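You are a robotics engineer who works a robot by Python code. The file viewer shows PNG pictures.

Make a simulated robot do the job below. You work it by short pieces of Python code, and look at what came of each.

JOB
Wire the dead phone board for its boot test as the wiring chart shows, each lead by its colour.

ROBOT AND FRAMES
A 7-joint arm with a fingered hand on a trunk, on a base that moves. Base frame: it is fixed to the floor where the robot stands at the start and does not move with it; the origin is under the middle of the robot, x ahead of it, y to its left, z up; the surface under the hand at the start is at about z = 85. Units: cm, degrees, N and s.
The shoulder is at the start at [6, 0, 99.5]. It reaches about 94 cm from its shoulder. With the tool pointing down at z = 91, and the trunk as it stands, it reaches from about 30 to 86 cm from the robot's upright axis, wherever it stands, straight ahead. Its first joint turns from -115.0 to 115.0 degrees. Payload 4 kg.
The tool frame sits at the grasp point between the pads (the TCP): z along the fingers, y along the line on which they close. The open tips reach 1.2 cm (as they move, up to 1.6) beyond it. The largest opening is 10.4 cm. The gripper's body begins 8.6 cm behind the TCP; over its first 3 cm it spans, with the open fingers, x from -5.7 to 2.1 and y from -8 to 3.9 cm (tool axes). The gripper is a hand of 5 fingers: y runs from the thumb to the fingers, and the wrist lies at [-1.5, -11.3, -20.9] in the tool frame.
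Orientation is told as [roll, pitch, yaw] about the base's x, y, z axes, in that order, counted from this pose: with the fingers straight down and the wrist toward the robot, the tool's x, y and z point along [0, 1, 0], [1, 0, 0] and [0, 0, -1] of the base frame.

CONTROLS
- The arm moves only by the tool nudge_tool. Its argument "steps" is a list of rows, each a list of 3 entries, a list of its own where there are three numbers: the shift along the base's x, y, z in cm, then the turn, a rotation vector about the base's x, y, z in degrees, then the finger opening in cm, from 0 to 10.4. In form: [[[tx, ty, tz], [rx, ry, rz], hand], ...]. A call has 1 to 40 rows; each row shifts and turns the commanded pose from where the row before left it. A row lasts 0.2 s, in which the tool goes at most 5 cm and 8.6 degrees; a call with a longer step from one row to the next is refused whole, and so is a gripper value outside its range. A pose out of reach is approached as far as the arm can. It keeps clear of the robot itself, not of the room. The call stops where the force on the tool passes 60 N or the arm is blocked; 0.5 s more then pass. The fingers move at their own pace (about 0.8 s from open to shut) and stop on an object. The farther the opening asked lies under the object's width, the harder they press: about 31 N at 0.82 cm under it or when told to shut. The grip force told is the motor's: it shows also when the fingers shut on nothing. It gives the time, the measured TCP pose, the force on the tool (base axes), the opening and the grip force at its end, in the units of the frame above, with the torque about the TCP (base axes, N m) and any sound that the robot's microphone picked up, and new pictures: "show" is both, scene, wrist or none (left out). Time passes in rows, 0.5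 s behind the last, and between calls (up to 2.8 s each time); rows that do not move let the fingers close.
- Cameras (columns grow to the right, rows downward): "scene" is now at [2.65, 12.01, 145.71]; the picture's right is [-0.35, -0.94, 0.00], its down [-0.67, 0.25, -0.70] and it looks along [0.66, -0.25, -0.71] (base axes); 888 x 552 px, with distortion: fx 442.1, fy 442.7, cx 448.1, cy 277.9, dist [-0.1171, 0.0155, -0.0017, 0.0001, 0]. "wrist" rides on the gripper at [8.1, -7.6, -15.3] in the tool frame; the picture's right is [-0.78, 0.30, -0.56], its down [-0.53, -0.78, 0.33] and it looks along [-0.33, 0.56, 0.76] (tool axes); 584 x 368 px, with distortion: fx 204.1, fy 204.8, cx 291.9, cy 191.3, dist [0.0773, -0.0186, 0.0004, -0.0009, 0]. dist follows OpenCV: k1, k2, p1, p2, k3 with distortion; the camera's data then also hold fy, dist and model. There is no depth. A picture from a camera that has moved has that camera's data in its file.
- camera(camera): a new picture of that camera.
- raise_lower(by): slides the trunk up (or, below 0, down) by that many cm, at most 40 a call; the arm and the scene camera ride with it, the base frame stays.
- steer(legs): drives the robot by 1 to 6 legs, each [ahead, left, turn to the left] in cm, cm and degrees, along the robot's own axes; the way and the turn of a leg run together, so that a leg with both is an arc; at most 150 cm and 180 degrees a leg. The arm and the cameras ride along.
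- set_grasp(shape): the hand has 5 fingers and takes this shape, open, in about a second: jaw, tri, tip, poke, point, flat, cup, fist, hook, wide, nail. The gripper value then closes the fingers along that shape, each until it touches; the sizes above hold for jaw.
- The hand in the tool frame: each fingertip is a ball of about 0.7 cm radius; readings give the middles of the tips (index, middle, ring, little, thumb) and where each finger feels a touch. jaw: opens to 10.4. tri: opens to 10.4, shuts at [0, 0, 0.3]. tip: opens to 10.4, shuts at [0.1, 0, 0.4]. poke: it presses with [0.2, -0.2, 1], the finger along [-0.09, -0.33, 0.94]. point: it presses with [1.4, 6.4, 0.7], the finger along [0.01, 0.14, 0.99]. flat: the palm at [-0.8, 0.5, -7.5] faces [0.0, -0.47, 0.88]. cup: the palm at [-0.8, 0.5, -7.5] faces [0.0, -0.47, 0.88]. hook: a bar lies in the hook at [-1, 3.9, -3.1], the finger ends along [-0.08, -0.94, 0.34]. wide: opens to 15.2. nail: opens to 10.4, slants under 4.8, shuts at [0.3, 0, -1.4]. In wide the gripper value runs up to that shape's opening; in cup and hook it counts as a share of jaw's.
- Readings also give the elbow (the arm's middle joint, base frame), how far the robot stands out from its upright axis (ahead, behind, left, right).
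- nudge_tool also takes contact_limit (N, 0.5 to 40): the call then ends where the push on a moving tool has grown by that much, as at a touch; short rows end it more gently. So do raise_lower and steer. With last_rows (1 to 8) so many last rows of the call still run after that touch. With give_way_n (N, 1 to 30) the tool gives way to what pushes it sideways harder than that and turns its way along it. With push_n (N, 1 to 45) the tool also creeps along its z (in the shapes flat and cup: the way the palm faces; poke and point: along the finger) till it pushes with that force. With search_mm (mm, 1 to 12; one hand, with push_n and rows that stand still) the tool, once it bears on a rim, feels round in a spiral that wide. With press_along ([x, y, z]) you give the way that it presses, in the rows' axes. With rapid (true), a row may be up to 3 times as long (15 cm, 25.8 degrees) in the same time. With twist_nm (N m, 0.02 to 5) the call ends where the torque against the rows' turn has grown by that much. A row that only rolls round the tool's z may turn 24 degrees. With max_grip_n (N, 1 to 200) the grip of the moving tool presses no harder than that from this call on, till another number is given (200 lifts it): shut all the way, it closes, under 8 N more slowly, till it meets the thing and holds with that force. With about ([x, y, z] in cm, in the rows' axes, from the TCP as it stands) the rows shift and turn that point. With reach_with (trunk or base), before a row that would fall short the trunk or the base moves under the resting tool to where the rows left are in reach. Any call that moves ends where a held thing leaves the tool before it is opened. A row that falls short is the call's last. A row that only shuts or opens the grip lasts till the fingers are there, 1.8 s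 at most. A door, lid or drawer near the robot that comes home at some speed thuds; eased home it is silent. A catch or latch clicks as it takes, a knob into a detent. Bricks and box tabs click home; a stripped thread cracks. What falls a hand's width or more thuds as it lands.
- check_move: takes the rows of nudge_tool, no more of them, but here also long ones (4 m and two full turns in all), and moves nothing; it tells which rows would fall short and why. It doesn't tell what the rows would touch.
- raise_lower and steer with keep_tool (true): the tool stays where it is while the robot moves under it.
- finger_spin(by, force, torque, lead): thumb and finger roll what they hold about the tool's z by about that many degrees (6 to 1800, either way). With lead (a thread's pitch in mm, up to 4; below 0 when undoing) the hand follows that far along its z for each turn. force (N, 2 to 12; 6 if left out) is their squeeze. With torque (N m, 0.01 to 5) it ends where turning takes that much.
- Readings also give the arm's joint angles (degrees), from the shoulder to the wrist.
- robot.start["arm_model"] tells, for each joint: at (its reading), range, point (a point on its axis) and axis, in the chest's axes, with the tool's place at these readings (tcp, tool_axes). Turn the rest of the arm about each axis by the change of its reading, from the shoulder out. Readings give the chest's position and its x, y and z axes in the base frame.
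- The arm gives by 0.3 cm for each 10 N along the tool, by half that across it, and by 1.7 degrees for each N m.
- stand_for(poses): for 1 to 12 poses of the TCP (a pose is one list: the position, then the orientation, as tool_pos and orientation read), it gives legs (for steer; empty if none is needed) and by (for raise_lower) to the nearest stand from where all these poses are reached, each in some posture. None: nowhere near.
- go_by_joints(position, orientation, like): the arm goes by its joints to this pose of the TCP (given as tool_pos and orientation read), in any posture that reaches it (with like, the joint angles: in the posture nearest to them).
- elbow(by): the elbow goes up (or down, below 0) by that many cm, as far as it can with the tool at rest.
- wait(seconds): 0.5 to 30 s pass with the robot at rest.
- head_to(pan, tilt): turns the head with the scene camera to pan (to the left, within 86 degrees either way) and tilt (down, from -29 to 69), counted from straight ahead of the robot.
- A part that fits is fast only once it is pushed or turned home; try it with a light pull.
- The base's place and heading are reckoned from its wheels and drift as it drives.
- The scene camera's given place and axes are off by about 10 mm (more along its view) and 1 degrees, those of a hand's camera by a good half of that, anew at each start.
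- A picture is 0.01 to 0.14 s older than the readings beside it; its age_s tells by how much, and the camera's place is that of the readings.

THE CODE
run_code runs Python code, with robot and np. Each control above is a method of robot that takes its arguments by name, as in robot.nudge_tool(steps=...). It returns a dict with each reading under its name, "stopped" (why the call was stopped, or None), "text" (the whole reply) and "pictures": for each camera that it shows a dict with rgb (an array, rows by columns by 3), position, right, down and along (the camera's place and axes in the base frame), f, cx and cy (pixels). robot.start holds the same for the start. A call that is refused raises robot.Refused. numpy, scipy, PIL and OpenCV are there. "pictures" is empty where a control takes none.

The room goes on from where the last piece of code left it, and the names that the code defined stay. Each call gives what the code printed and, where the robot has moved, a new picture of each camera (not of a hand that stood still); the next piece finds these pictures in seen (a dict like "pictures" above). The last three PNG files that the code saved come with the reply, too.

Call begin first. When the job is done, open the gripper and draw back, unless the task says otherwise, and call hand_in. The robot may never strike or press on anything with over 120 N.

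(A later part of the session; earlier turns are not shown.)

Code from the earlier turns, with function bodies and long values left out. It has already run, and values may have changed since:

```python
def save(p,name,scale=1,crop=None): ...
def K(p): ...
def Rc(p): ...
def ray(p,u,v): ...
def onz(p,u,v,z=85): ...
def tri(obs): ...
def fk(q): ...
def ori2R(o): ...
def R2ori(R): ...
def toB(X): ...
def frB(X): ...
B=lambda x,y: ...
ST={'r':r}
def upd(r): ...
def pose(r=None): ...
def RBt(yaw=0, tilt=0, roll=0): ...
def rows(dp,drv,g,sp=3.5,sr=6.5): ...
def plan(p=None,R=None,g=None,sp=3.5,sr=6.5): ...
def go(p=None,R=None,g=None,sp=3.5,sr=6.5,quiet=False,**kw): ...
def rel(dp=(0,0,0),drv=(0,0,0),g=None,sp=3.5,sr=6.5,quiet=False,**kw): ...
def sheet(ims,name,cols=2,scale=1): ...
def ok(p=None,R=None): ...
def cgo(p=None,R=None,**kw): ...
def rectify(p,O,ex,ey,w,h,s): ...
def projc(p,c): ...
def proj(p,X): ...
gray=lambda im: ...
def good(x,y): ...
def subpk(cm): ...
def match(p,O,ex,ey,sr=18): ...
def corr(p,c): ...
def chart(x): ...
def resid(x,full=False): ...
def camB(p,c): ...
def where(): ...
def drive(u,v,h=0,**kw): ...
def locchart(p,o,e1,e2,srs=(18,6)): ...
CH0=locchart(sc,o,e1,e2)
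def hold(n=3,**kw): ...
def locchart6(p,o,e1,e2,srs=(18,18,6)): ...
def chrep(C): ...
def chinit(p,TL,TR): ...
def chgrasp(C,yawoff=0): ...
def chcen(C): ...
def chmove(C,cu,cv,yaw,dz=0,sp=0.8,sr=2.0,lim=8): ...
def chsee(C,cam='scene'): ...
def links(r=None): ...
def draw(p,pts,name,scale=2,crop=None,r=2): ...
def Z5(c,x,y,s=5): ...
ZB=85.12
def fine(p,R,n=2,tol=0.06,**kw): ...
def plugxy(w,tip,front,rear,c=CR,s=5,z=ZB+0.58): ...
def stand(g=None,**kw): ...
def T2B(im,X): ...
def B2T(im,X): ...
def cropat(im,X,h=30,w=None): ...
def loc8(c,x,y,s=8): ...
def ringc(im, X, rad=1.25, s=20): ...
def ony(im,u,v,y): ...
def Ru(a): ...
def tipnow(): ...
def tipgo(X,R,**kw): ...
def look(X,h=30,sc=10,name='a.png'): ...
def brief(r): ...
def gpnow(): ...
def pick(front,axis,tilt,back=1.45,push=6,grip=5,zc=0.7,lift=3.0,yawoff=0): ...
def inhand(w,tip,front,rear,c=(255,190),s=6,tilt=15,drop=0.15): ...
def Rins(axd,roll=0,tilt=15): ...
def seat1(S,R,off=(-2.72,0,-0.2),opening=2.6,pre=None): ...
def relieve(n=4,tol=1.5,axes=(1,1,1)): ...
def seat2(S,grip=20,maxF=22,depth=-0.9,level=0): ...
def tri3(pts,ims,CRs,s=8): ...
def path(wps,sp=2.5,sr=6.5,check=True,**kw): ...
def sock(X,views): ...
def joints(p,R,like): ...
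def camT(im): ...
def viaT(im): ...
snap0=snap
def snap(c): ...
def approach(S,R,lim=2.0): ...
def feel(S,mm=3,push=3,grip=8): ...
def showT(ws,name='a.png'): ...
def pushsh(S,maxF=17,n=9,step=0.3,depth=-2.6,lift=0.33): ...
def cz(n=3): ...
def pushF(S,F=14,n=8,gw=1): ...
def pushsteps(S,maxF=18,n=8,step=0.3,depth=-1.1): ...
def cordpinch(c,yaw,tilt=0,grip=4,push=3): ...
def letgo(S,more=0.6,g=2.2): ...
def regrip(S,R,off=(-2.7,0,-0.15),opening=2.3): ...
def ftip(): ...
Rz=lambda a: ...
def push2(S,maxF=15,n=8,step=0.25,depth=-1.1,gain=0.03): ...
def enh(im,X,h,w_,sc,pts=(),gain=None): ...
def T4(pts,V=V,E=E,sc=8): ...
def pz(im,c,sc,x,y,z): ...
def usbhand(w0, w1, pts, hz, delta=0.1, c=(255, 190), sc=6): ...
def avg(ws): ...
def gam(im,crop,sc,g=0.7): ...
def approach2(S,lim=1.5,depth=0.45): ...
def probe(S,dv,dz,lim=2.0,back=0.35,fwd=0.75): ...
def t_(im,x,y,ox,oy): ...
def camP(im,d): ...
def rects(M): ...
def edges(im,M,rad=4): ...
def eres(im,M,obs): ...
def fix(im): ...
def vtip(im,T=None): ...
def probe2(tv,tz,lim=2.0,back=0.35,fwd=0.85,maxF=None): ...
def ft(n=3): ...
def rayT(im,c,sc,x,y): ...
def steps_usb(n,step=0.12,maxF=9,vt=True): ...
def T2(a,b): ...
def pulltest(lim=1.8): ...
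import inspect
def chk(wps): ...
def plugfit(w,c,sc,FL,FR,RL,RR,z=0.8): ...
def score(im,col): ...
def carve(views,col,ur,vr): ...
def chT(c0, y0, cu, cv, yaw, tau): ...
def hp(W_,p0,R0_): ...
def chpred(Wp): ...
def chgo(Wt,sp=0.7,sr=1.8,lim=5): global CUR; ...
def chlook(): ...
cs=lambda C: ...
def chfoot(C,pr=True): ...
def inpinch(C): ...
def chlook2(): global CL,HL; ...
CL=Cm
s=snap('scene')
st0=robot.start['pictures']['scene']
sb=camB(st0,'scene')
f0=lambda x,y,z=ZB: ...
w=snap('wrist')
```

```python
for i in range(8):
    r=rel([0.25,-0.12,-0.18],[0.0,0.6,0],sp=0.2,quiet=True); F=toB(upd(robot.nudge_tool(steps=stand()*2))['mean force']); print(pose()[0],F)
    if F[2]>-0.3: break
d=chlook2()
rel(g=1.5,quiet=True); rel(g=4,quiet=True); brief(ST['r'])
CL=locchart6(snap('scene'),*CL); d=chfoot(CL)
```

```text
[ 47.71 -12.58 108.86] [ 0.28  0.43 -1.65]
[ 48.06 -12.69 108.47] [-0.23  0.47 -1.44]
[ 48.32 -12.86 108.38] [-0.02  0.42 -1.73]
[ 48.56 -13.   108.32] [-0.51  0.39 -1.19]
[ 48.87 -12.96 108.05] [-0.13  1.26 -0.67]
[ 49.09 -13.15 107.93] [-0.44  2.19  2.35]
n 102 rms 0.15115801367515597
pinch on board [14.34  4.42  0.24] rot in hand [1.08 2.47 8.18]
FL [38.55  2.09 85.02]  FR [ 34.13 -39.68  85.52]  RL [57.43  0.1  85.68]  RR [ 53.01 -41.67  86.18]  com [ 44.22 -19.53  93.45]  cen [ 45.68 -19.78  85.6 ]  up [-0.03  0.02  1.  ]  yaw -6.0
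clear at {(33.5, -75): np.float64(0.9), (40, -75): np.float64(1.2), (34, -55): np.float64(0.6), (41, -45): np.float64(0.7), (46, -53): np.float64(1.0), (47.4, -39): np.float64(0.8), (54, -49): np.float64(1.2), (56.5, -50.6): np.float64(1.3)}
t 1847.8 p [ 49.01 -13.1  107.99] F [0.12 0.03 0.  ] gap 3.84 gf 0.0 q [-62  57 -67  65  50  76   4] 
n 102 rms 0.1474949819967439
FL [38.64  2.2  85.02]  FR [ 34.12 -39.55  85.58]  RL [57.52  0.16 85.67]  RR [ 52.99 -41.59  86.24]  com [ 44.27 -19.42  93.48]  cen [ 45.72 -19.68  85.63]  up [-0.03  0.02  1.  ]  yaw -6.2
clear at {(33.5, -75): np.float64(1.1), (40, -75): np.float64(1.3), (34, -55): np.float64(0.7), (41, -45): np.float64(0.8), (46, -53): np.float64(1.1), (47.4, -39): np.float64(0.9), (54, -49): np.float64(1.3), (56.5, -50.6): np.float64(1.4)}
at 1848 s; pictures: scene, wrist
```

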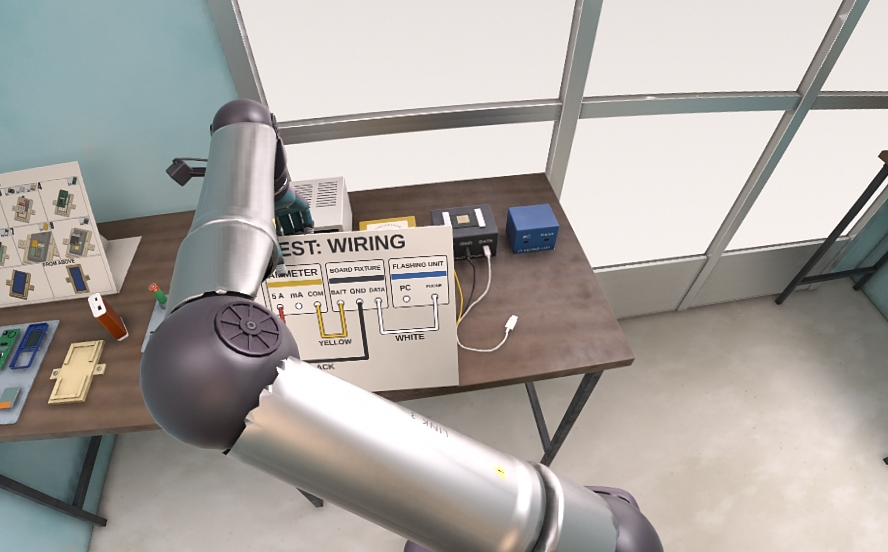

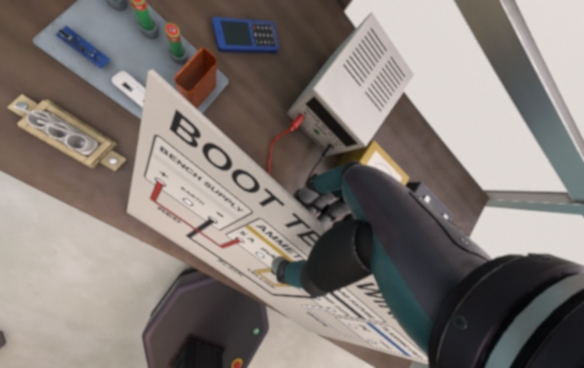

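```python
p,R=pose()
gp,dn,Rg=chgrasp(CL,-4); gp=gp+0.8*CL[1]
go(p-dn*7.5,R,sp=1.0,contact_limit=2.5)
cgo(gp-dn*3,Rg,sp=1.5)
CL=locchart6(snap('scene'),*CL); d=chfoot(CL); gp,dn,Rg=chgrasp(CL,-4); gp=gp+0.8*CL[1]
go(gp+dn*5,Rg,sp=0.6,contact_limit=2)
r=upd(robot.nudge_tool(steps=stand(0)*8,max_grip_n=7)); brief(r)
r=upd(robot.nudge_tool(steps=stand(0)*4,max_grip_n=17)); brief(r)
HL=pose(); d=chlook2()
```

```text
t 1851.6 p [ 52.34 -13.45 114.59] F [ 0.57 -0.57  0.9 ] gap 3.84 gf 0.0 q [-53  56 -65  49  49  86   8] 
t 1853.1 p [ 51.69 -20.82 114.57] F [-0.17  0.26  0.7 ] gap 3.84 gf 0.1 q [-54  52 -68  61  47  84   3] 
n 50 rms 0.2162699940417465
FL [38.91  2.15 84.77]  FR [ 34.2  -39.57  85.51]  RL [57.78  0.04 85.51]  RR [ 53.07 -41.69  86.24]  com [ 44.41 -19.45  93.35]  cen [ 45.89 -19.76  85.5 ]  up [-0.04  0.02  1.  ]  yaw -6.4
clear at {(33.5, -75): np.float64(1.1), (40, -75): np.float64(1.4), (34, -55): np.float64(0.7), (41, -45): np.float64(0.8), (46, -53): np.float64(1.1), (47.4, -39): np.float64(0.9), (54, -49): np.float64(1.3), (56.5, -50.6): np.float64(1.4)}
t 1856.7 p [ 48.46 -20.54 107.47] F [ 0.84 -0.81  0.3 ] gap 3.84 gf 0.1 q [-62  53 -68  76  49  73  -1] 
t 1859.5 p [ 48.46 -20.54 107.48] F [-0.51  0.31  0.36] gap 0.0 gf 7.1 q [-62  53 -68  76  49  73  -1]  touch: [[0.61, -0.15, 0.4], -, [-2.69, -0.37, 0.14], -, [0.04, -0.61, 0.27]]
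t 1860.4 p [ 48.46 -20.58 107.47] F [-0.4   0.7   0.11] gap 0.0 gf 17.2 q [-62  53 -68  76  49  73  -1]  touch: [[0.8, -0.04, 0.39], [-1.0, -0.21, 0.25], [-2.83, -0.4, 0.09], -, [0.03, -0.49, 0.24]]
n 79 rms 0.13447583653762102
pinch on board [22.06  4.94  0.3 ] rot in hand [1.1  0.65 4.97]
FL [39.13  2.35 84.9 ]  FR [ 33.75 -39.3   85.81]  RL [57.97 -0.08 85.3 ]  RR [ 52.59 -41.72  86.22]  com [ 44.43 -19.33  93.43]  cen [ 45.76 -19.68  85.56]  up [-0.02  0.02  1.  ]  yaw -7.3
clear at {(33.5, -75): np.float64(1.6), (40, -75): np.float64(1.7), (34, -55): np.float64(1.1), (41, -45): np.float64(1.0), (46, -53): np.float64(1.3), (47.4, -39): np.float64(0.9), (54, -49): np.float64(1.3), (56.5, -50.6): np.float64(1.4)}
at 1860 s; pictures: scene, wrist
```

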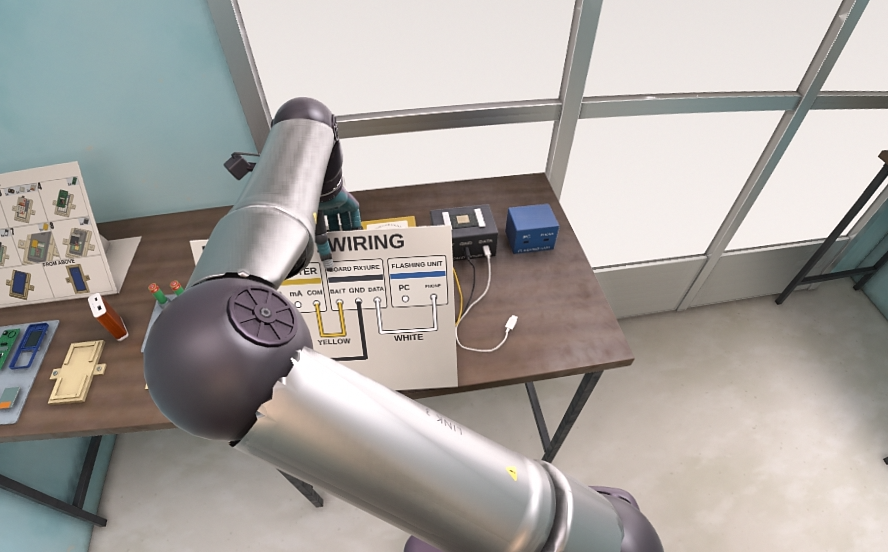

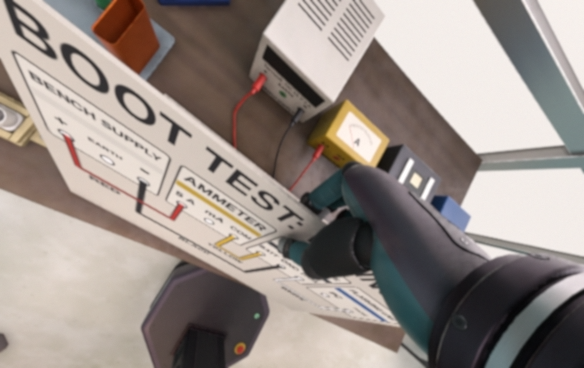

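```python
rel([-0.8,0,0.85],[0,-3.5,0],sp=0.25,sr=0.8,contact_limit=6); d=chlook2()
rel([4.0,0.4,0.0],[0,0,7],sp=0.4,sr=1,contact_limit=4); d=chlook2()
w=snap('wrist'); save(w,'a.png',2.5)
```

```text
t 1862.0 p [ 47.64 -20.3  108.14] F [ 0.01 -0.41 -2.  ] gap 0.0 gf 17.1 q [-66  51 -70  80  49  69  -1]  touch: [[1.27, -0.27, 0.48], [-0.99, -0.31, 0.19], [-2.7, -0.55, 0.09], -, [0.25, -0.57, 0.21]]
n 83 rms 0.14286031008063788
pinch on board [22.07  4.95  0.58] rot in hand [-0.3   0.79  5.02]
FL [40.16  2.76 85.01]  FR [ 34.48 -38.85  85.38]  RL [58.89  0.22 87.03]  RR [ 53.2  -41.39  87.4 ]  com [ 44.58 -18.96  93.92]  cen [ 46.59 -19.3   86.19]  up [-0.1   0.02  0.99]  yaw -7.7
clear at {(33.5, -75): np.float64(1.0), (40, -75): np.float64(1.7), (34, -55): np.float64(0.6), (41, -45): np.float64(1.1), (46, -53): np.float64(1.8), (47.4, -39): np.float64(1.6), (54, -49): np.float64(2.5), (56.5, -50.6): np.float64(2.8)}
t 1864.7 p [ 51.54 -19.84 108.18] F [ 0.01  1.14 -1.7 ] gap 0.0 gf 16.9 q [-58  54 -66  70  51  72  -7]  touch: [[0.42, 0.0, 0.41], [-0.92, -0.21, 0.15], [-2.58, -0.54, -0.08], -, [-0.1, -0.48, 0.23]]
n 74 rms 0.17418028728797702
pinch on board [21.63  4.94  0.28] rot in hand [ 3.32  2.01 11.53]
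FL [42.49  2.13 84.96]  FR [ 37.27 -39.51  86.68]  RL [61.33 -0.2  85.76]  RR [ 56.11 -41.84  87.48]  com [ 47.72 -19.33  94.05]  cen [ 49.2  -19.84  86.22]  up [-0.04  0.05  1.  ]  yaw -7.1
clear at {(33.5, -75): np.float64(3.1), (40, -75): np.float64(3.3), (34, -55): np.float64(2.2), (41, -45): np.float64(2.0), (46, -53): np.float64(2.5), (47.4, -39): np.float64(1.9), (54, -49): np.float64(2.6), (56.5, -50.6): np.float64(2.8)}
at 1865 s; pictures: scene, wrist, a.png
```

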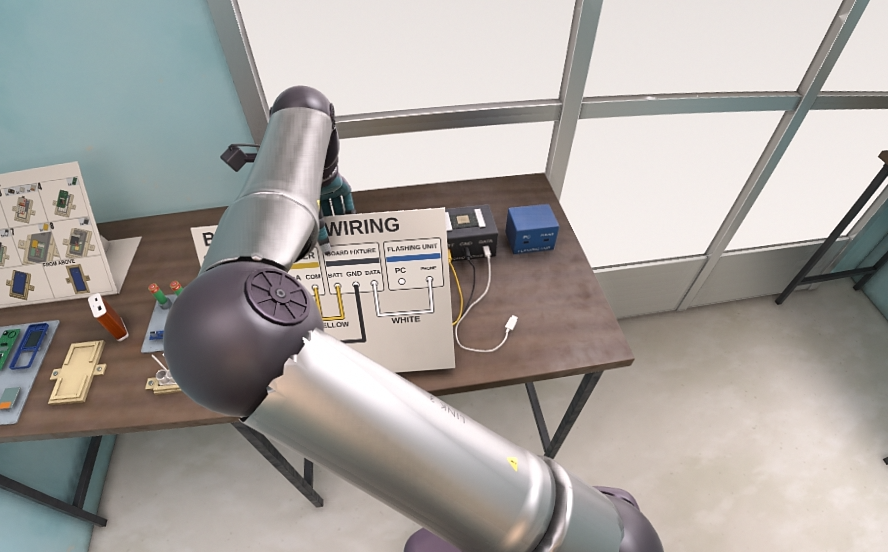

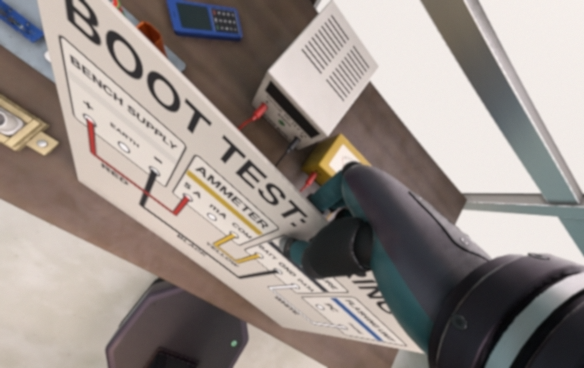

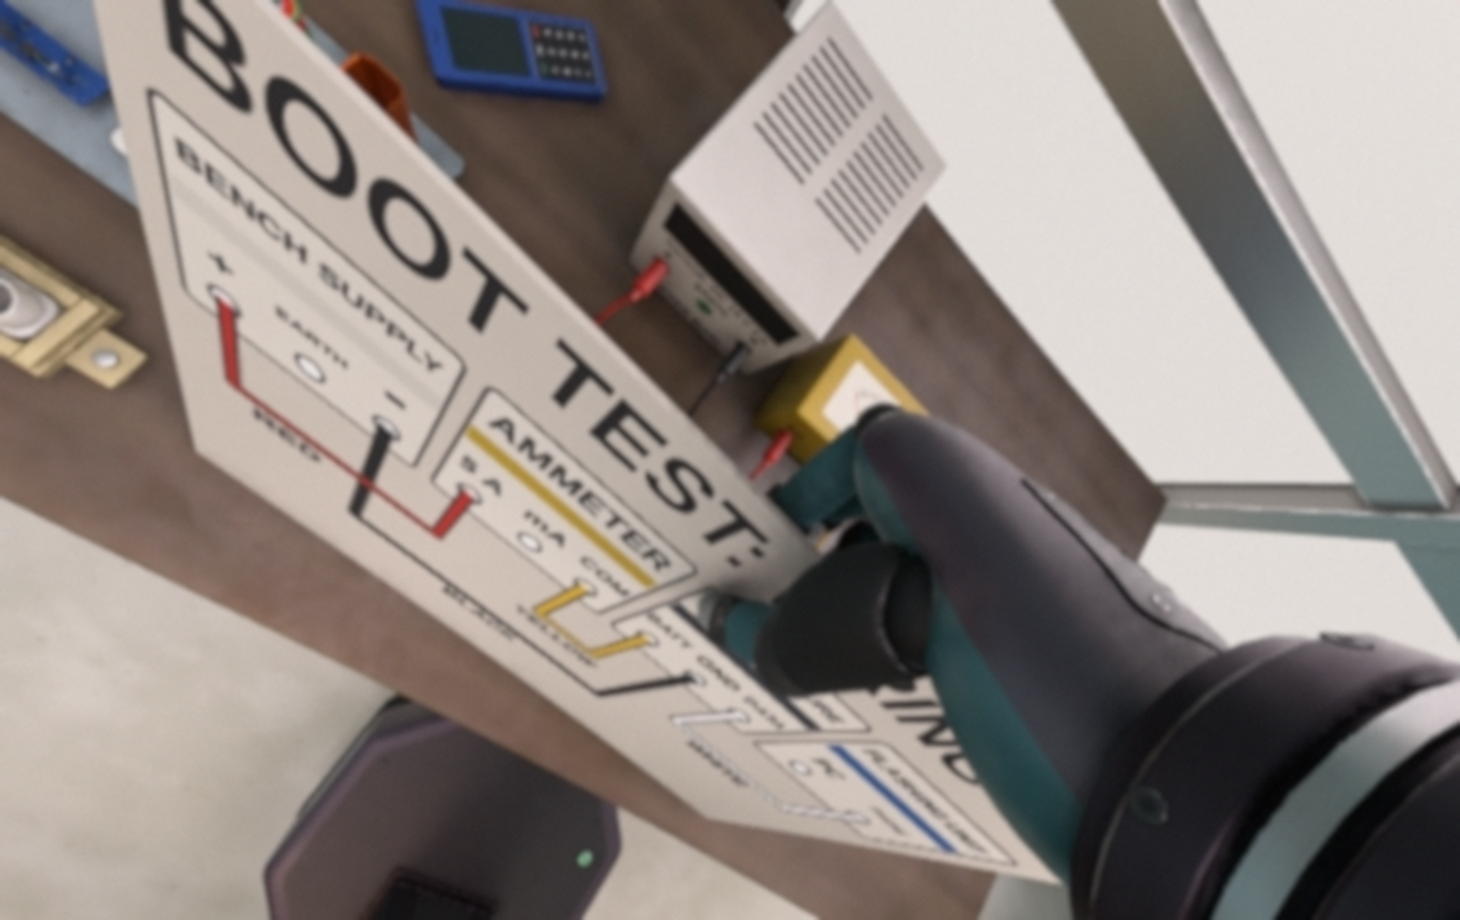

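```python
rel([2.0,0,-0.1],sp=0.25,contact_limit=3); d=chlook2(); print(ft(2)[0])
w1=snap('wrist')
rel([1.8,0,-0.15],sp=0.25,contact_limit=3); d=chlook2(); print(ft(2)[0])
w=snap('wrist'); sheet([gam(w1,(200,60,420,240),4,1),gam(w,(200,60,420,240),4,1)],'a.png')
```

```text
t 1866.8 p [ 53.33 -19.95 107.97] F [-2.25 -0.09 -1.5 ] gap 0.0 gf 17.4 q [-54  56 -65  65  51  73  -6]  touch: [[0.55, 0.08, 0.39], [-0.94, -0.21, 0.06], [-2.7, -0.54, -0.14], -, [-0.11, -0.38, 0.26]]
n 65 rms 0.18801893111752999
pinch on board [21.81  5.07  0.32] rot in hand [ 5.51  2.07 12.39]
FL [43.77  2.23 85.13]  FR [ 38.02 -39.32  87.25]  RL [62.59 -0.37 85.22]  RR [ 56.84 -41.92  87.34]  com [ 49.03 -19.27  94.12]  cen [ 50.2  -19.84  86.23]  up [0.   0.05 1.  ]  yaw -7.9
clear at {(33.5, -75): np.float64(4.0), (40, -75): np.float64(3.9), (34, -55): np.float64(2.9), (41, -45): np.float64(2.4), (46, -53): np.float64(2.8), (47.4, -39): np.float64(2.1), (54, -49): np.float64(2.6), (56.5, -50.6): np.float64(2.7)}
[-0.82  0.   -1.77]
t 1870.0 p [ 54.87 -19.87 108.09] F [-1.66 -0.76 -0.4 ] gap 0.0 gf 16.8 q [-52  57 -64  61  51  74  -5] stopped in row 8: the force on the tool changed by as much as was asked touch: [[0.44, -0.02, 0.4], [-0.86, -0.21, 0.13], [-2.6, -0.53, -0.13], -, [-0.09, -0.42, 0.28]]
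n 62 rms 0.19340865317083267
pinch on board [21.6   5.02  0.45] rot in hand [ 7.25  2.64 11.77]
FL [44.39  2.46 85.96]  FR [ 38.78 -39.13  87.59]  RL [63.21 -0.1  85.41]  RR [ 57.6  -41.69  87.04]  com [ 49.98 -19.17  94.43]  cen [ 50.9 -19.6  86.5]  up [0.03 0.03 1.  ]  yaw -7.7
clear at {(33.5, -75): np.float64(3.9), (40, -75): np.float64(3.7), (34, -55): np.float64(3.2), (41, -45): np.float64(2.6), (46, -53): np.float64(2.7), (47.4, -39): np.float64(2.2), (54, -49): np.float64(2.3), (56.5, -50.6): np.float64(2.3)}
[-1.51 -0.67 -0.17]
at 1871 s; pictures: scene, wrist, a.png
```

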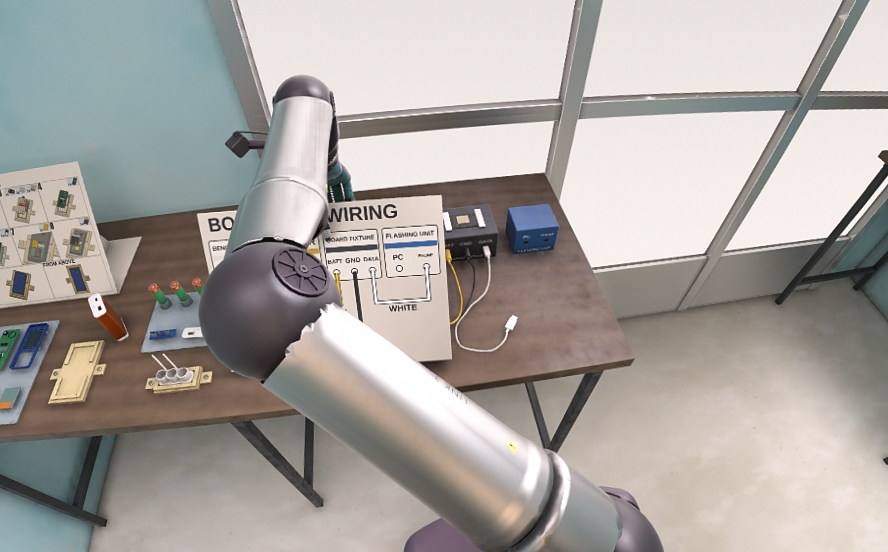

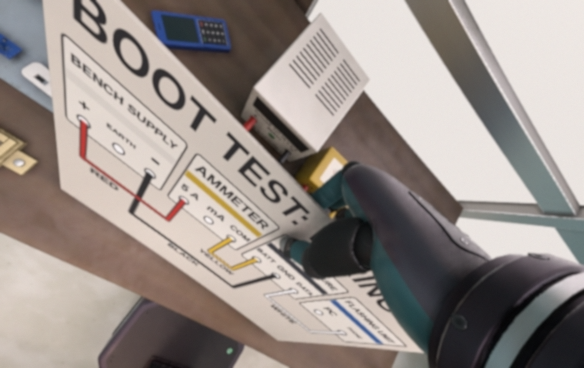

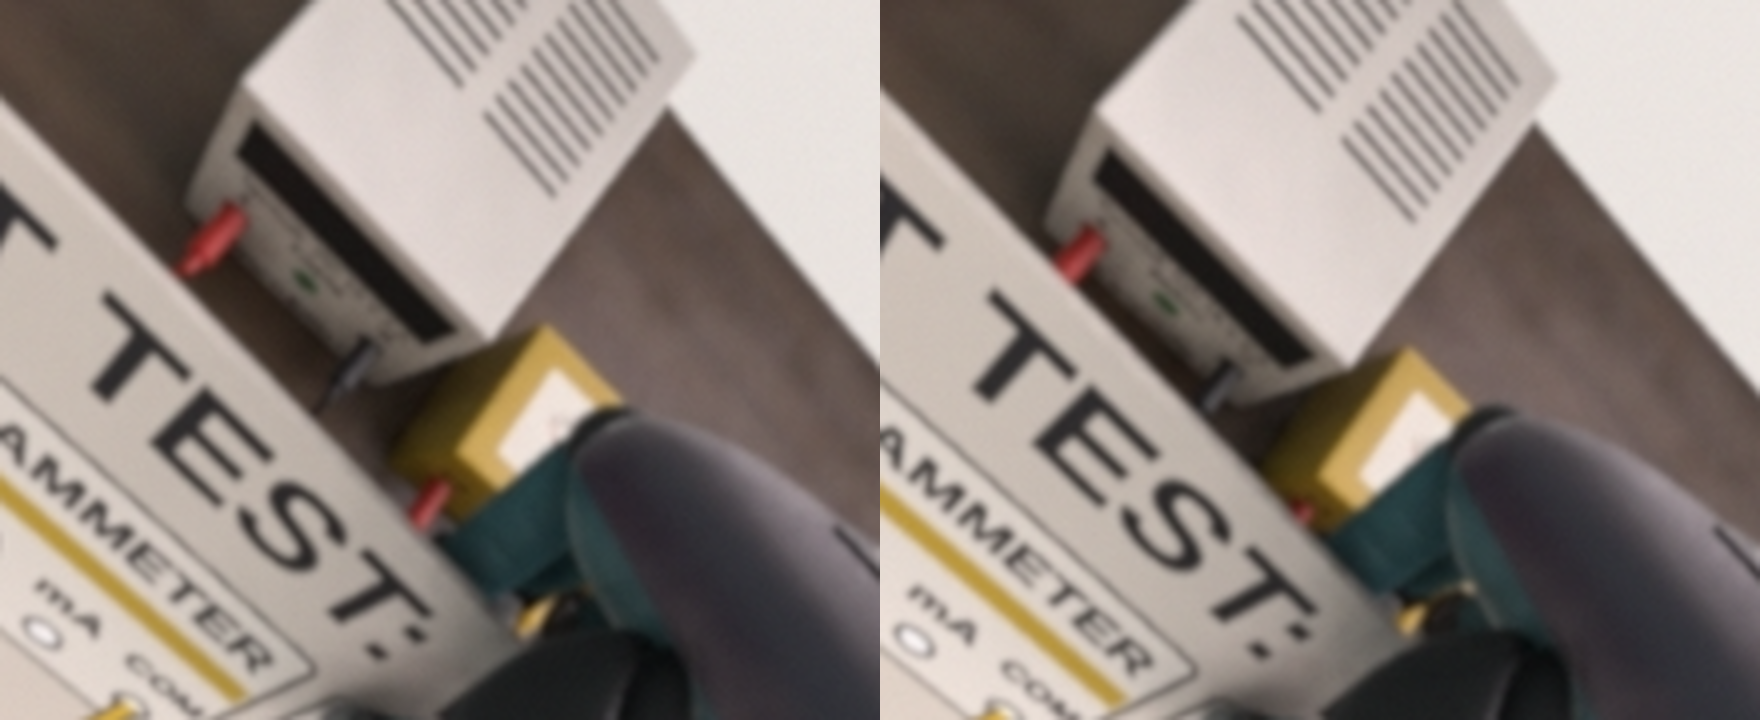

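```python
rel([-0.9,0,0.0],sp=0.2,quiet=True); print(ft(1)[0]); d=chlook2()
for i in range(8):
    F=toB(upd(robot.nudge_tool(steps=stand()*2))['mean force']); print(pose()[0],F)
    if F[2]>-0.3: break
    r=rel([np.clip(F[0]*0.1,-.2,.2),np.clip(F[1]*0.1,-.2,.2)-0.08,-0.15],sp=0.2,quiet=True)
d=chlook2()
rel(g=1.0,quiet=True); rel(g=4.5,quiet=True); brief(ST['r'])
CL=locchart6(snap('scene'),*CL); d=chfoot(CL)
```

```text
[-0.44  0.44 -2.26]
n 64 rms 0.18386725924174332
pinch on board [21.76  4.93  0.46] rot in hand [ 4.69  2.25 12.39]
FL [44.61  2.38 85.07]  FR [ 38.68 -39.16  86.97]  RL [63.42 -0.29 85.39]  RR [ 57.49 -41.83  87.28]  com [ 49.68 -19.17  94.05]  cen [ 50.95 -19.71  86.18]  up [-0.01  0.05  1.  ]  yaw -8.1
clear at {(33.5, -75): np.float64(3.5), (40, -75): np.float64(3.5), (34, -55): np.float64(2.5), (41, -45): np.float64(2.1), (46, -53): np.float64(2.6), (47.4, -39): np.float64(1.9), (54, -49): np.float64(2.5), (56.5, -50.6): np.float64(2.6)}
[ 54.   -19.89 108.  ] [-0.48  0.22 -2.09]
[ 53.94 -20.03 107.9 ] [-0.63 -0.04 -1.  ]
[ 54.02 -20.18 107.81] [-0.68 -0.11  0.17]
n 64 rms 0.17490336839233336
pinch on board [21.83  4.88  0.54] rot in hand [ 3.91  3.18 12.56]
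FL [45.1   2.55 85.02]  FR [ 38.74 -38.94  86.3 ]  RL [63.88 -0.31 85.57]  RR [ 57.51 -41.8   86.85]  com [ 49.83 -19.15  93.79]  cen [ 51.21 -19.61  85.93]  up [-0.02  0.03  1.  ]  yaw -8.7
clear at {(33.5, -75): np.float64(2.3), (40, -75): np.float64(2.5), (34, -55): np.float64(1.6), (41, -45): np.float64(1.4), (46, -53): np.float64(1.8), (47.4, -39): np.float64(1.4), (54, -49): np.float64(1.9), (56.5, -50.6): np.float64(2.0)}
t 1879.9 p [ 53.91 -20.21 107.71] F [-0.02  0.17  0.06] gap 4.53 gf 0.0 q [-53  56 -64  65  51  72  -6] 
n 60 rms 0.19595609808377937
FL [45.23  2.75 85.  ]  FR [ 38.45 -38.69  85.87]  RL [63.96 -0.3  85.87]  RR [ 57.18 -41.74  86.74]  com [ 49.6  -19.07  93.7 ]  cen [ 51.11 -19.48  85.86]  up [-0.04  0.03  1.  ]  yaw -9.2
clear at {(33.5, -75): np.float64(1.6), (40, -75): np.float64(1.8), (34, -55): np.float64(1.0), (41, -45): np.float64(1.0), (46, -53): np.float64(1.5), (47.4, -39): np.float64(1.1), (54, -49): np.float64(1.7), (56.5, -50.6): np.float64(1.8)}
at 1880 s; pictures: scene, wrist
```

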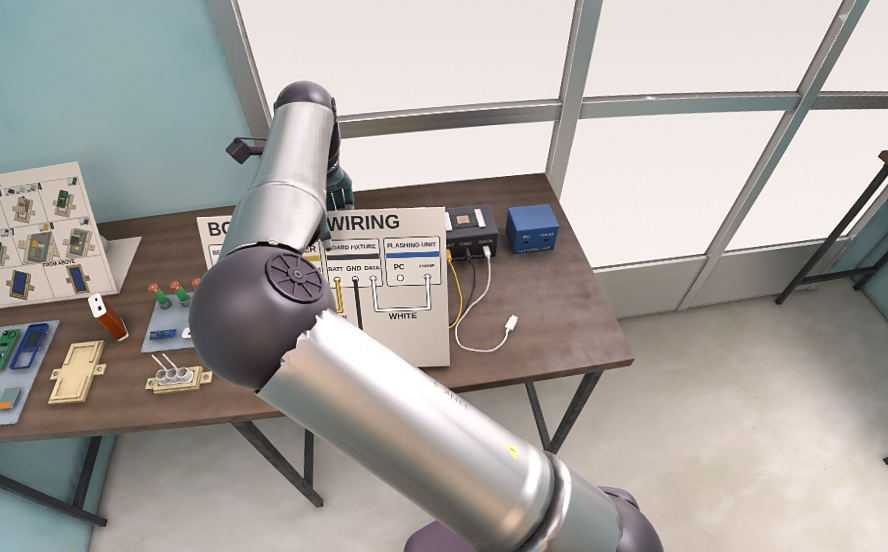

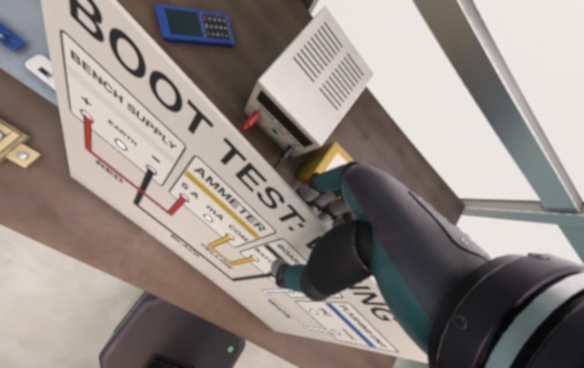

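```python
p,R=pose(); dn=CL[2]
go(p-dn*8,R,sp=1.0,contact_limit=2.5)
rel([0,0,4],sp=2)
path([([52,-40,120],RBt(0,0)),([52,-60,118],RBt(30,0))],sp=3)
upd(robot.set_grasp(shape='nail')); rel(g=2.9,quiet=True)
print(links())
CL=locchart6(snap('scene'),*CL); d=chfoot(CL)
```

```text
t 1883.7 p [ 57.67 -20.57 114.96] F [-0.45  0.5   0.  ] gap 4.5 gf 0.0 q [-43  56 -63  45  49  84   0] 
t 1884.6 p [ 57.63 -20.62 119.  ] F [-0.86 -0.65  0.  ] gap 4.5 gf 0.1 q [-41  55 -64  39  50  90   2] 
t 1887.9 p [ 51.89 -59.87 117.92] F [-1.21 -0.12 -0.7 ] gap 4.5 gf 0.0 q [ -8  32 -54  80  64  74 -85] 
[[  0.06 -44.87 105.1 ]
 [  0.07 -44.87 115.1 ]
 [  5.63 -44.09 123.98]
 [ 18.62 -42.27 144.68]
 [ 26.33 -50.18 142.8 ]
 [ 42.7  -66.98 138.8 ]
 [ 46.36 -64.84 133.22]]
n 166 rms 0.19748735618515942
FL [44.67  2.9  85.36]  FR [ 38.31 -38.61  85.88]  RL [63.44  0.03 85.88]  RR [ 57.08 -41.48  86.4 ]  com [ 49.39 -18.97  93.74]  cen [ 50.78 -19.28  85.88]  up [-0.02  0.02  1.  ]  yaw -8.7
clear at {(33.5, -75): np.float64(1.2), (40, -75): np.float64(1.4), (34, -55): np.float64(0.9), (41, -45): np.float64(0.9), (46, -53): np.float64(1.2), (47.4, -39): np.float64(1.0), (54, -49): np.float64(1.3), (56.5, -50.6): np.float64(1.4)}
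at 1891 s; pictures: scene, wrist
```

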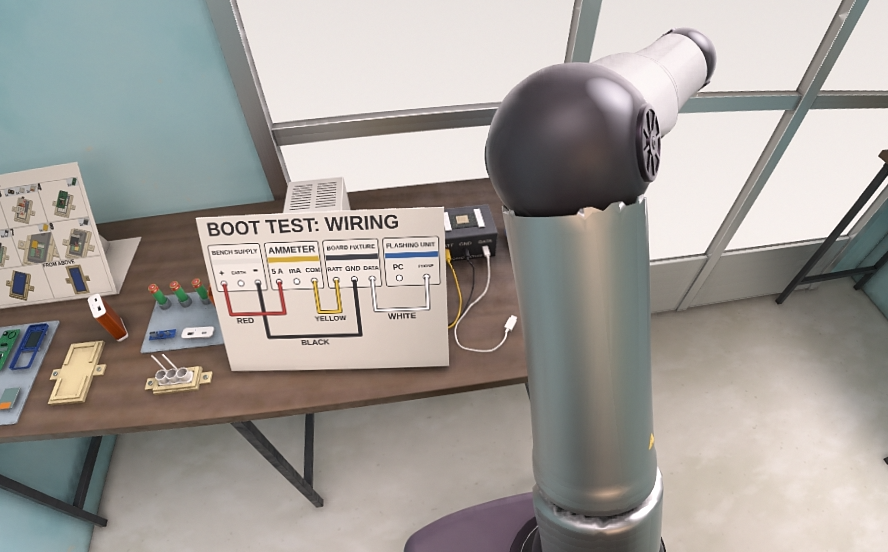

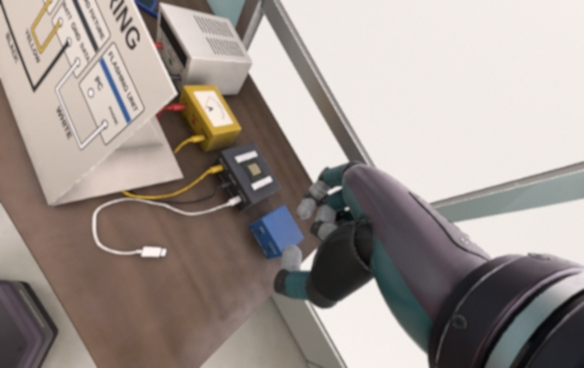

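```python
cgo([56,-59,96],RBt(50,3),sp=2.5); print(links()[3])
w=avg([snap('wrist') for i in range(2)]); save(gam(w,(0,0,420,300),3,0.8),'a.png')
```

```text
t 1893.2 p [ 55.92 -59.11  95.88] F [ 0.04 -0.92  0.6 ] gap 2.82 gf 0.2 q [   4   58  -40   73   76   74 -112] 
[ 30.01 -46.85 133.66]
at 1893 s; pictures: scene, wrist, a.png
```

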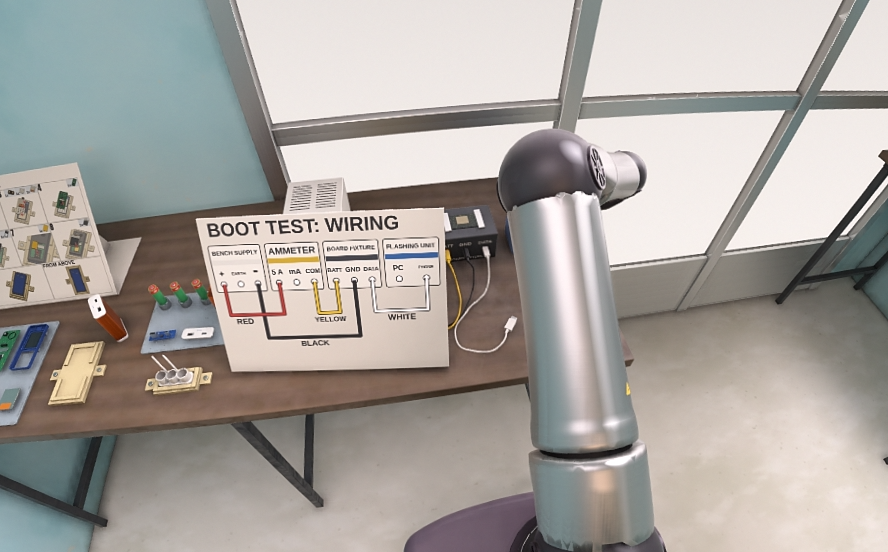

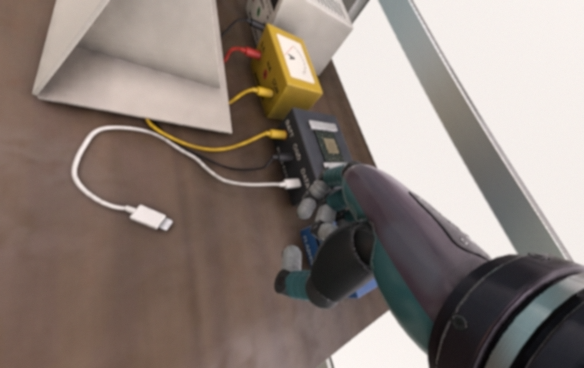

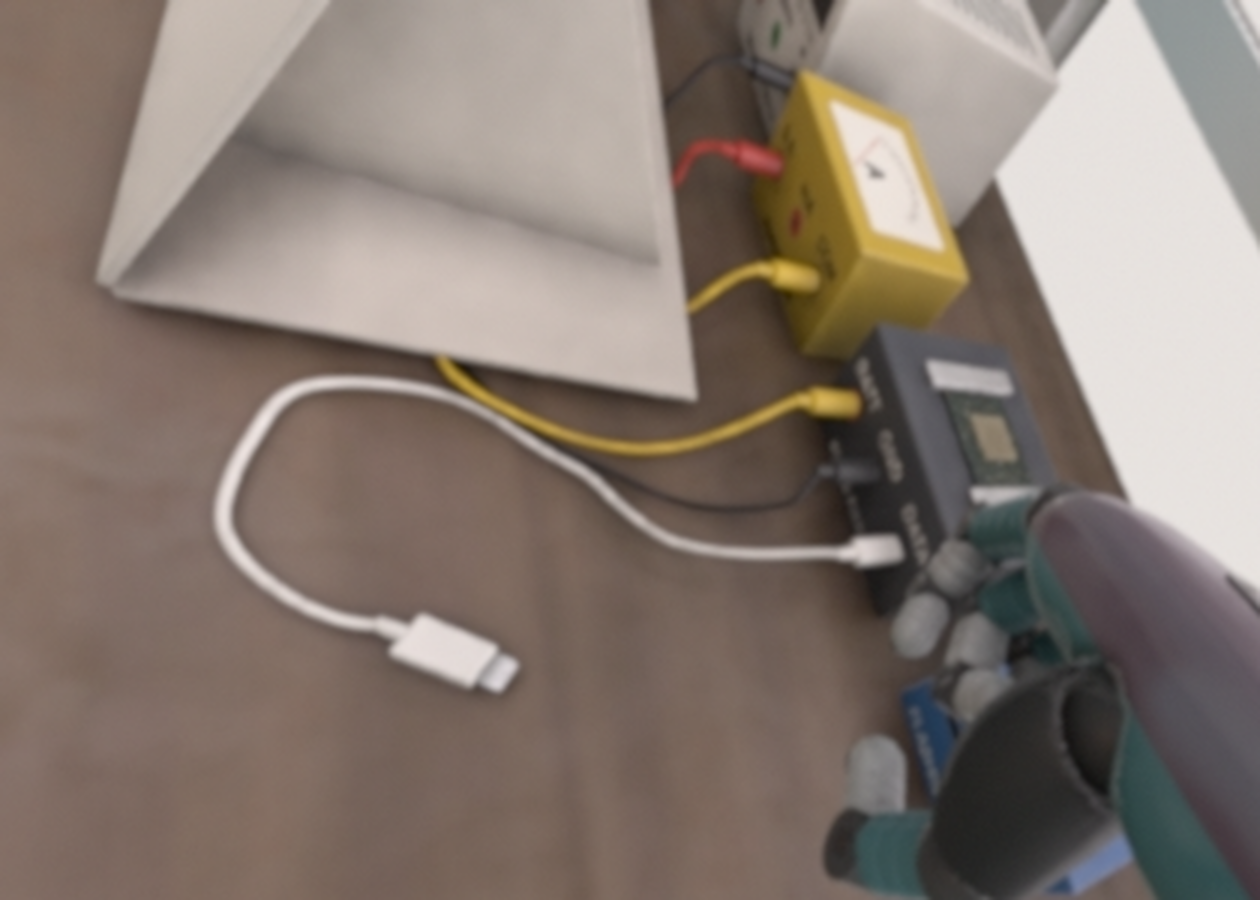

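```python
f,ax=plugfit(w,(0,0),3,(422,612),(390,652),(500,646),(472,688))
yaw=np.degrees(np.arctan2(ax[1],ax[0]))-90; print(yaw)
cen=f-ax*1.35
cgo([cen[0]-ax[0]*1.0,cen[1]-ax[1]*1.0,89.5],RBt(yaw,3),sp=2); print(links()[3])
w=snap('wrist'); c=cropat(w,cen,30); save(gam(w,c,12,1.0),'a.png'); print(c)
```

```text
front [ 44.97 -51.55  85.92] rear [ 47.04 -53.27  85.92] len 2.6872858285428305 w 1.6244097513746067 1.7060794358353912 heading 140.30369196019987
50.30369196019987
t 1895.2 p [ 46.7  -53.08  89.61] F [ 0.34 -0.12 -0.3 ] gap 2.82 gf 0.0 q [  -2   53  -36   99   83   63 -130] 
[ 28.05 -43.68 136.27]
(235, 207, 295, 267)
at 1895 s; pictures: scene, wrist, a.png
```

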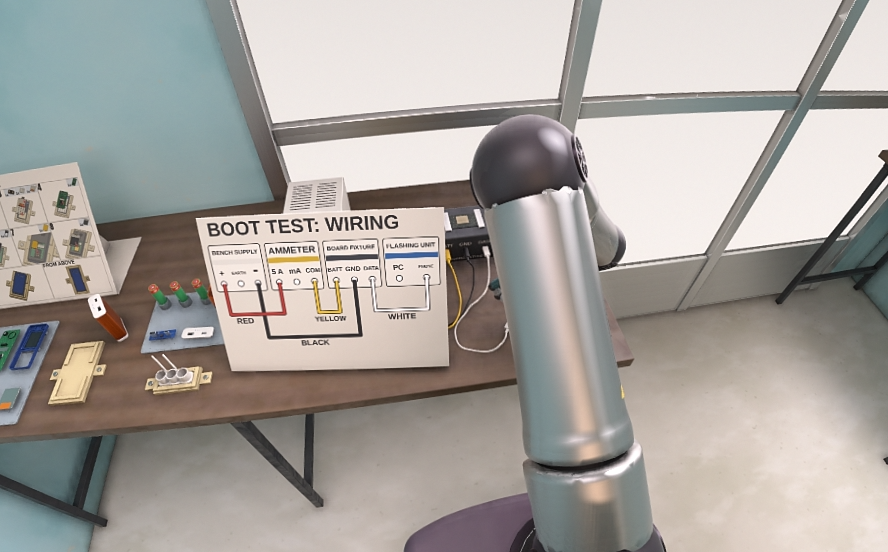

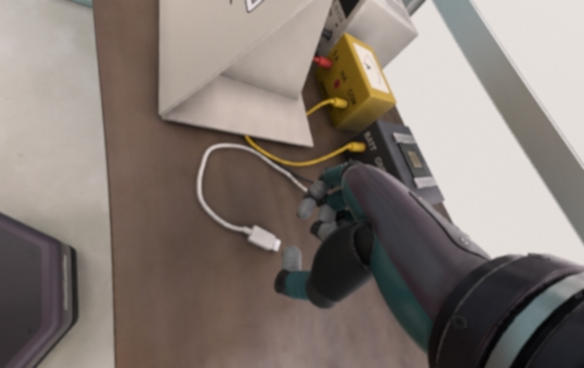

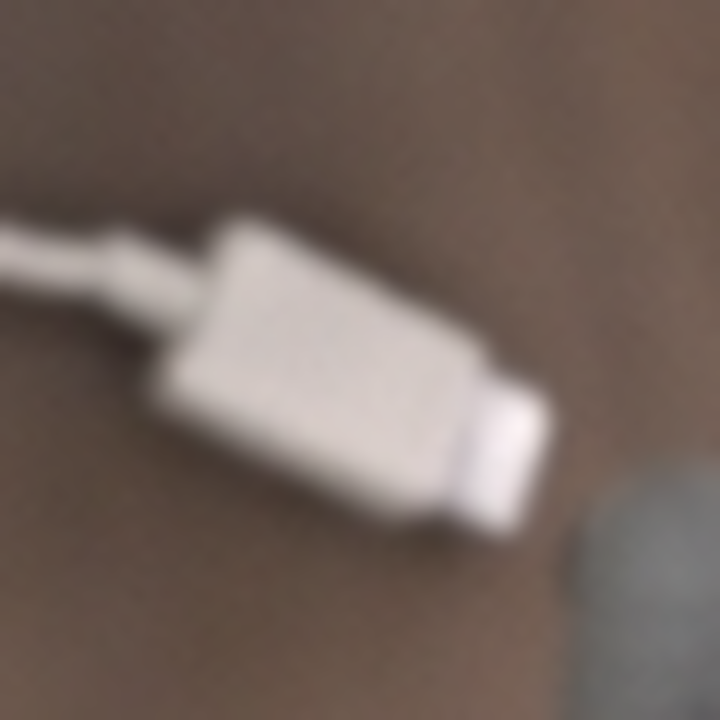

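```python
f,ax=plugfit(w,c,12,(238,214),(168,375),(490,350),(425,512))
W=pick(f,ax,tilt=3,back=1.4,push=4,grip=6,lift=1.2)
p,R=pose(); z=p[2]
chk([([50,-60,z],RBt(55,3)),([55,-65,z],RBt(75,3))])
```

```text
front [ 44.72 -51.37  85.92] rear [ 46.76 -53.08  85.92] len 2.6617912618750803 w 1.5426183415228707 1.588309102842638 heading 140.0825287494196
t 1898.4 p [ 46.07 -52.33  84.74] F [-0.1   0.39  0.7 ] gap 2.82 gf 0.1 q [  -1   59  -32   99   88   61 -136] 
t 1900.7 p [ 46.02 -52.16  84.29] F [-0.05 -0.11  3.26] gap 2.86 gf 0.0 q [  -1   59  -32   99   89   61 -136]  touch: [[0.61, 1.7, -0.75], -, -, -, [-0.14, -2.51, -0.73]]
pinch pt err [ 0.01  0.2  -0.05]
t 1902.9 p [ 46.04 -52.2   84.29] F [0.19 0.03 4.23] gap 1.12 gf 6.0 q [  -1   59  -32   99   89   61 -136]  touch: [[0.26, 0.51, -0.92], -, -, -, [0.21, -1.34, -1.31]]
t 1903.9 p [ 45.96 -52.14  85.4 ] F [ 0.13 -0.48 -0.3 ] gap 1.07 gf 6.2 q [  -1   58  -32  100   87   61 -135]  touch: [[0.31, 0.3, -1.12], -, -, -, [0.21, -1.27, -1.39]]
[0.35, 0.77, -1.31] [0.16, -1.8, -1.45]
5 every row is in reach
at 1904 s; pictures: scene, wrist, a.png
```

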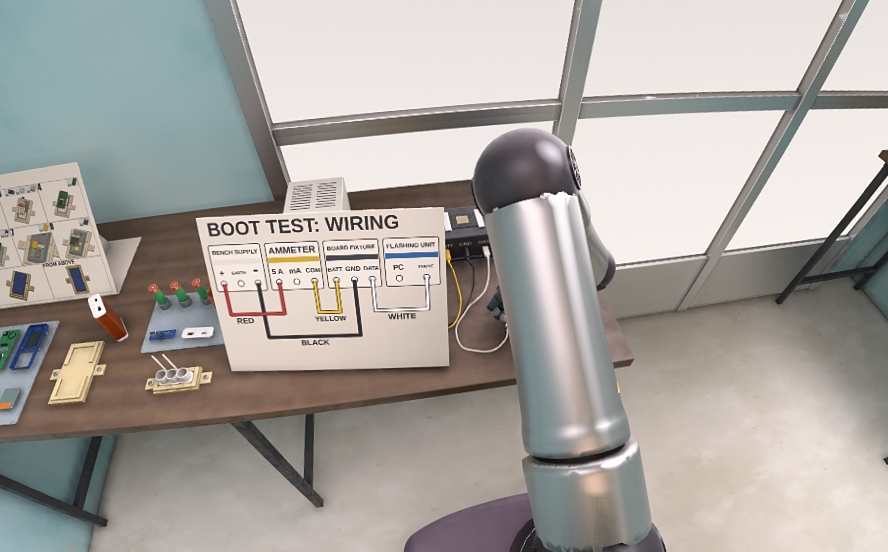

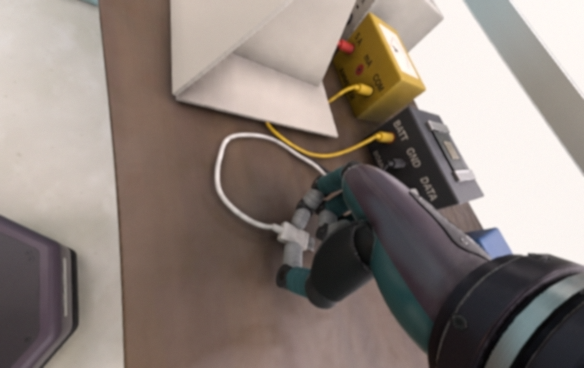

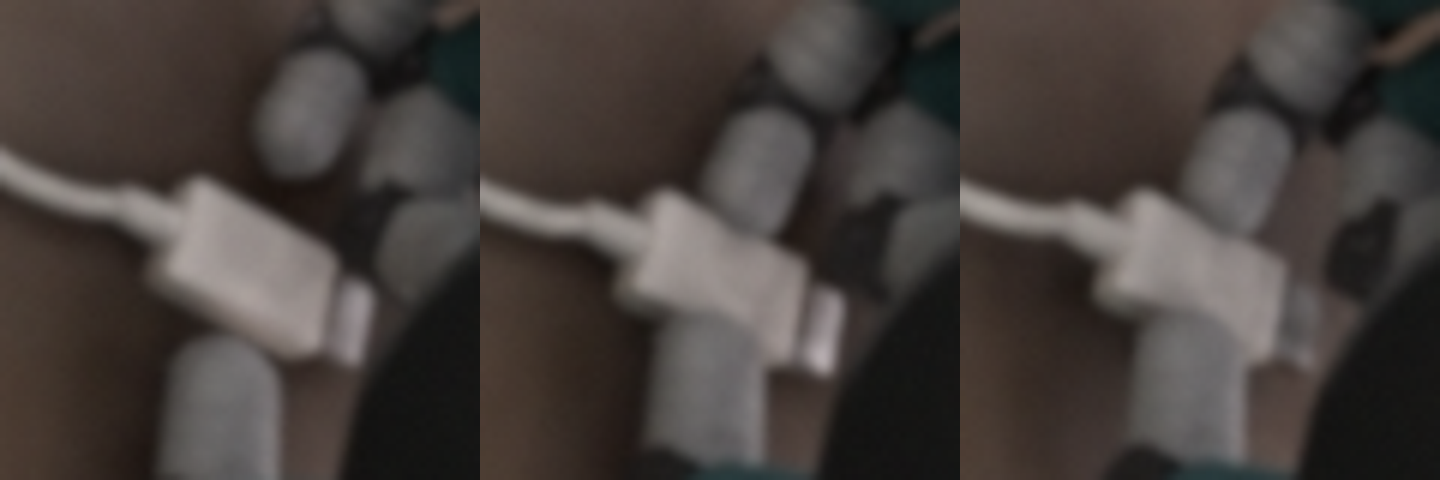

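```python
path([([47,-60,z],RBt(45,3)),([50,-66,z],RBt(60,3)),([55,-66.5,z],RBt(86,3))],sp=0.8,sr=3.5,contact_limit=4)
w=snap('wrist'); save(w,'a.png',2.5)
```

```text
t 1912.8 p [ 55.13 -66.74  85.41] F [-0.41 -0.01 -0.1 ] gap 1.07 gf 5.7 q [  20   82  -35   38   65   94 -131]  touch: [[0.27, 0.25, -1.24], -, -, -, [0.16, -1.28, -1.29]]
at 1913 s; pictures: scene, wrist, a.png
```

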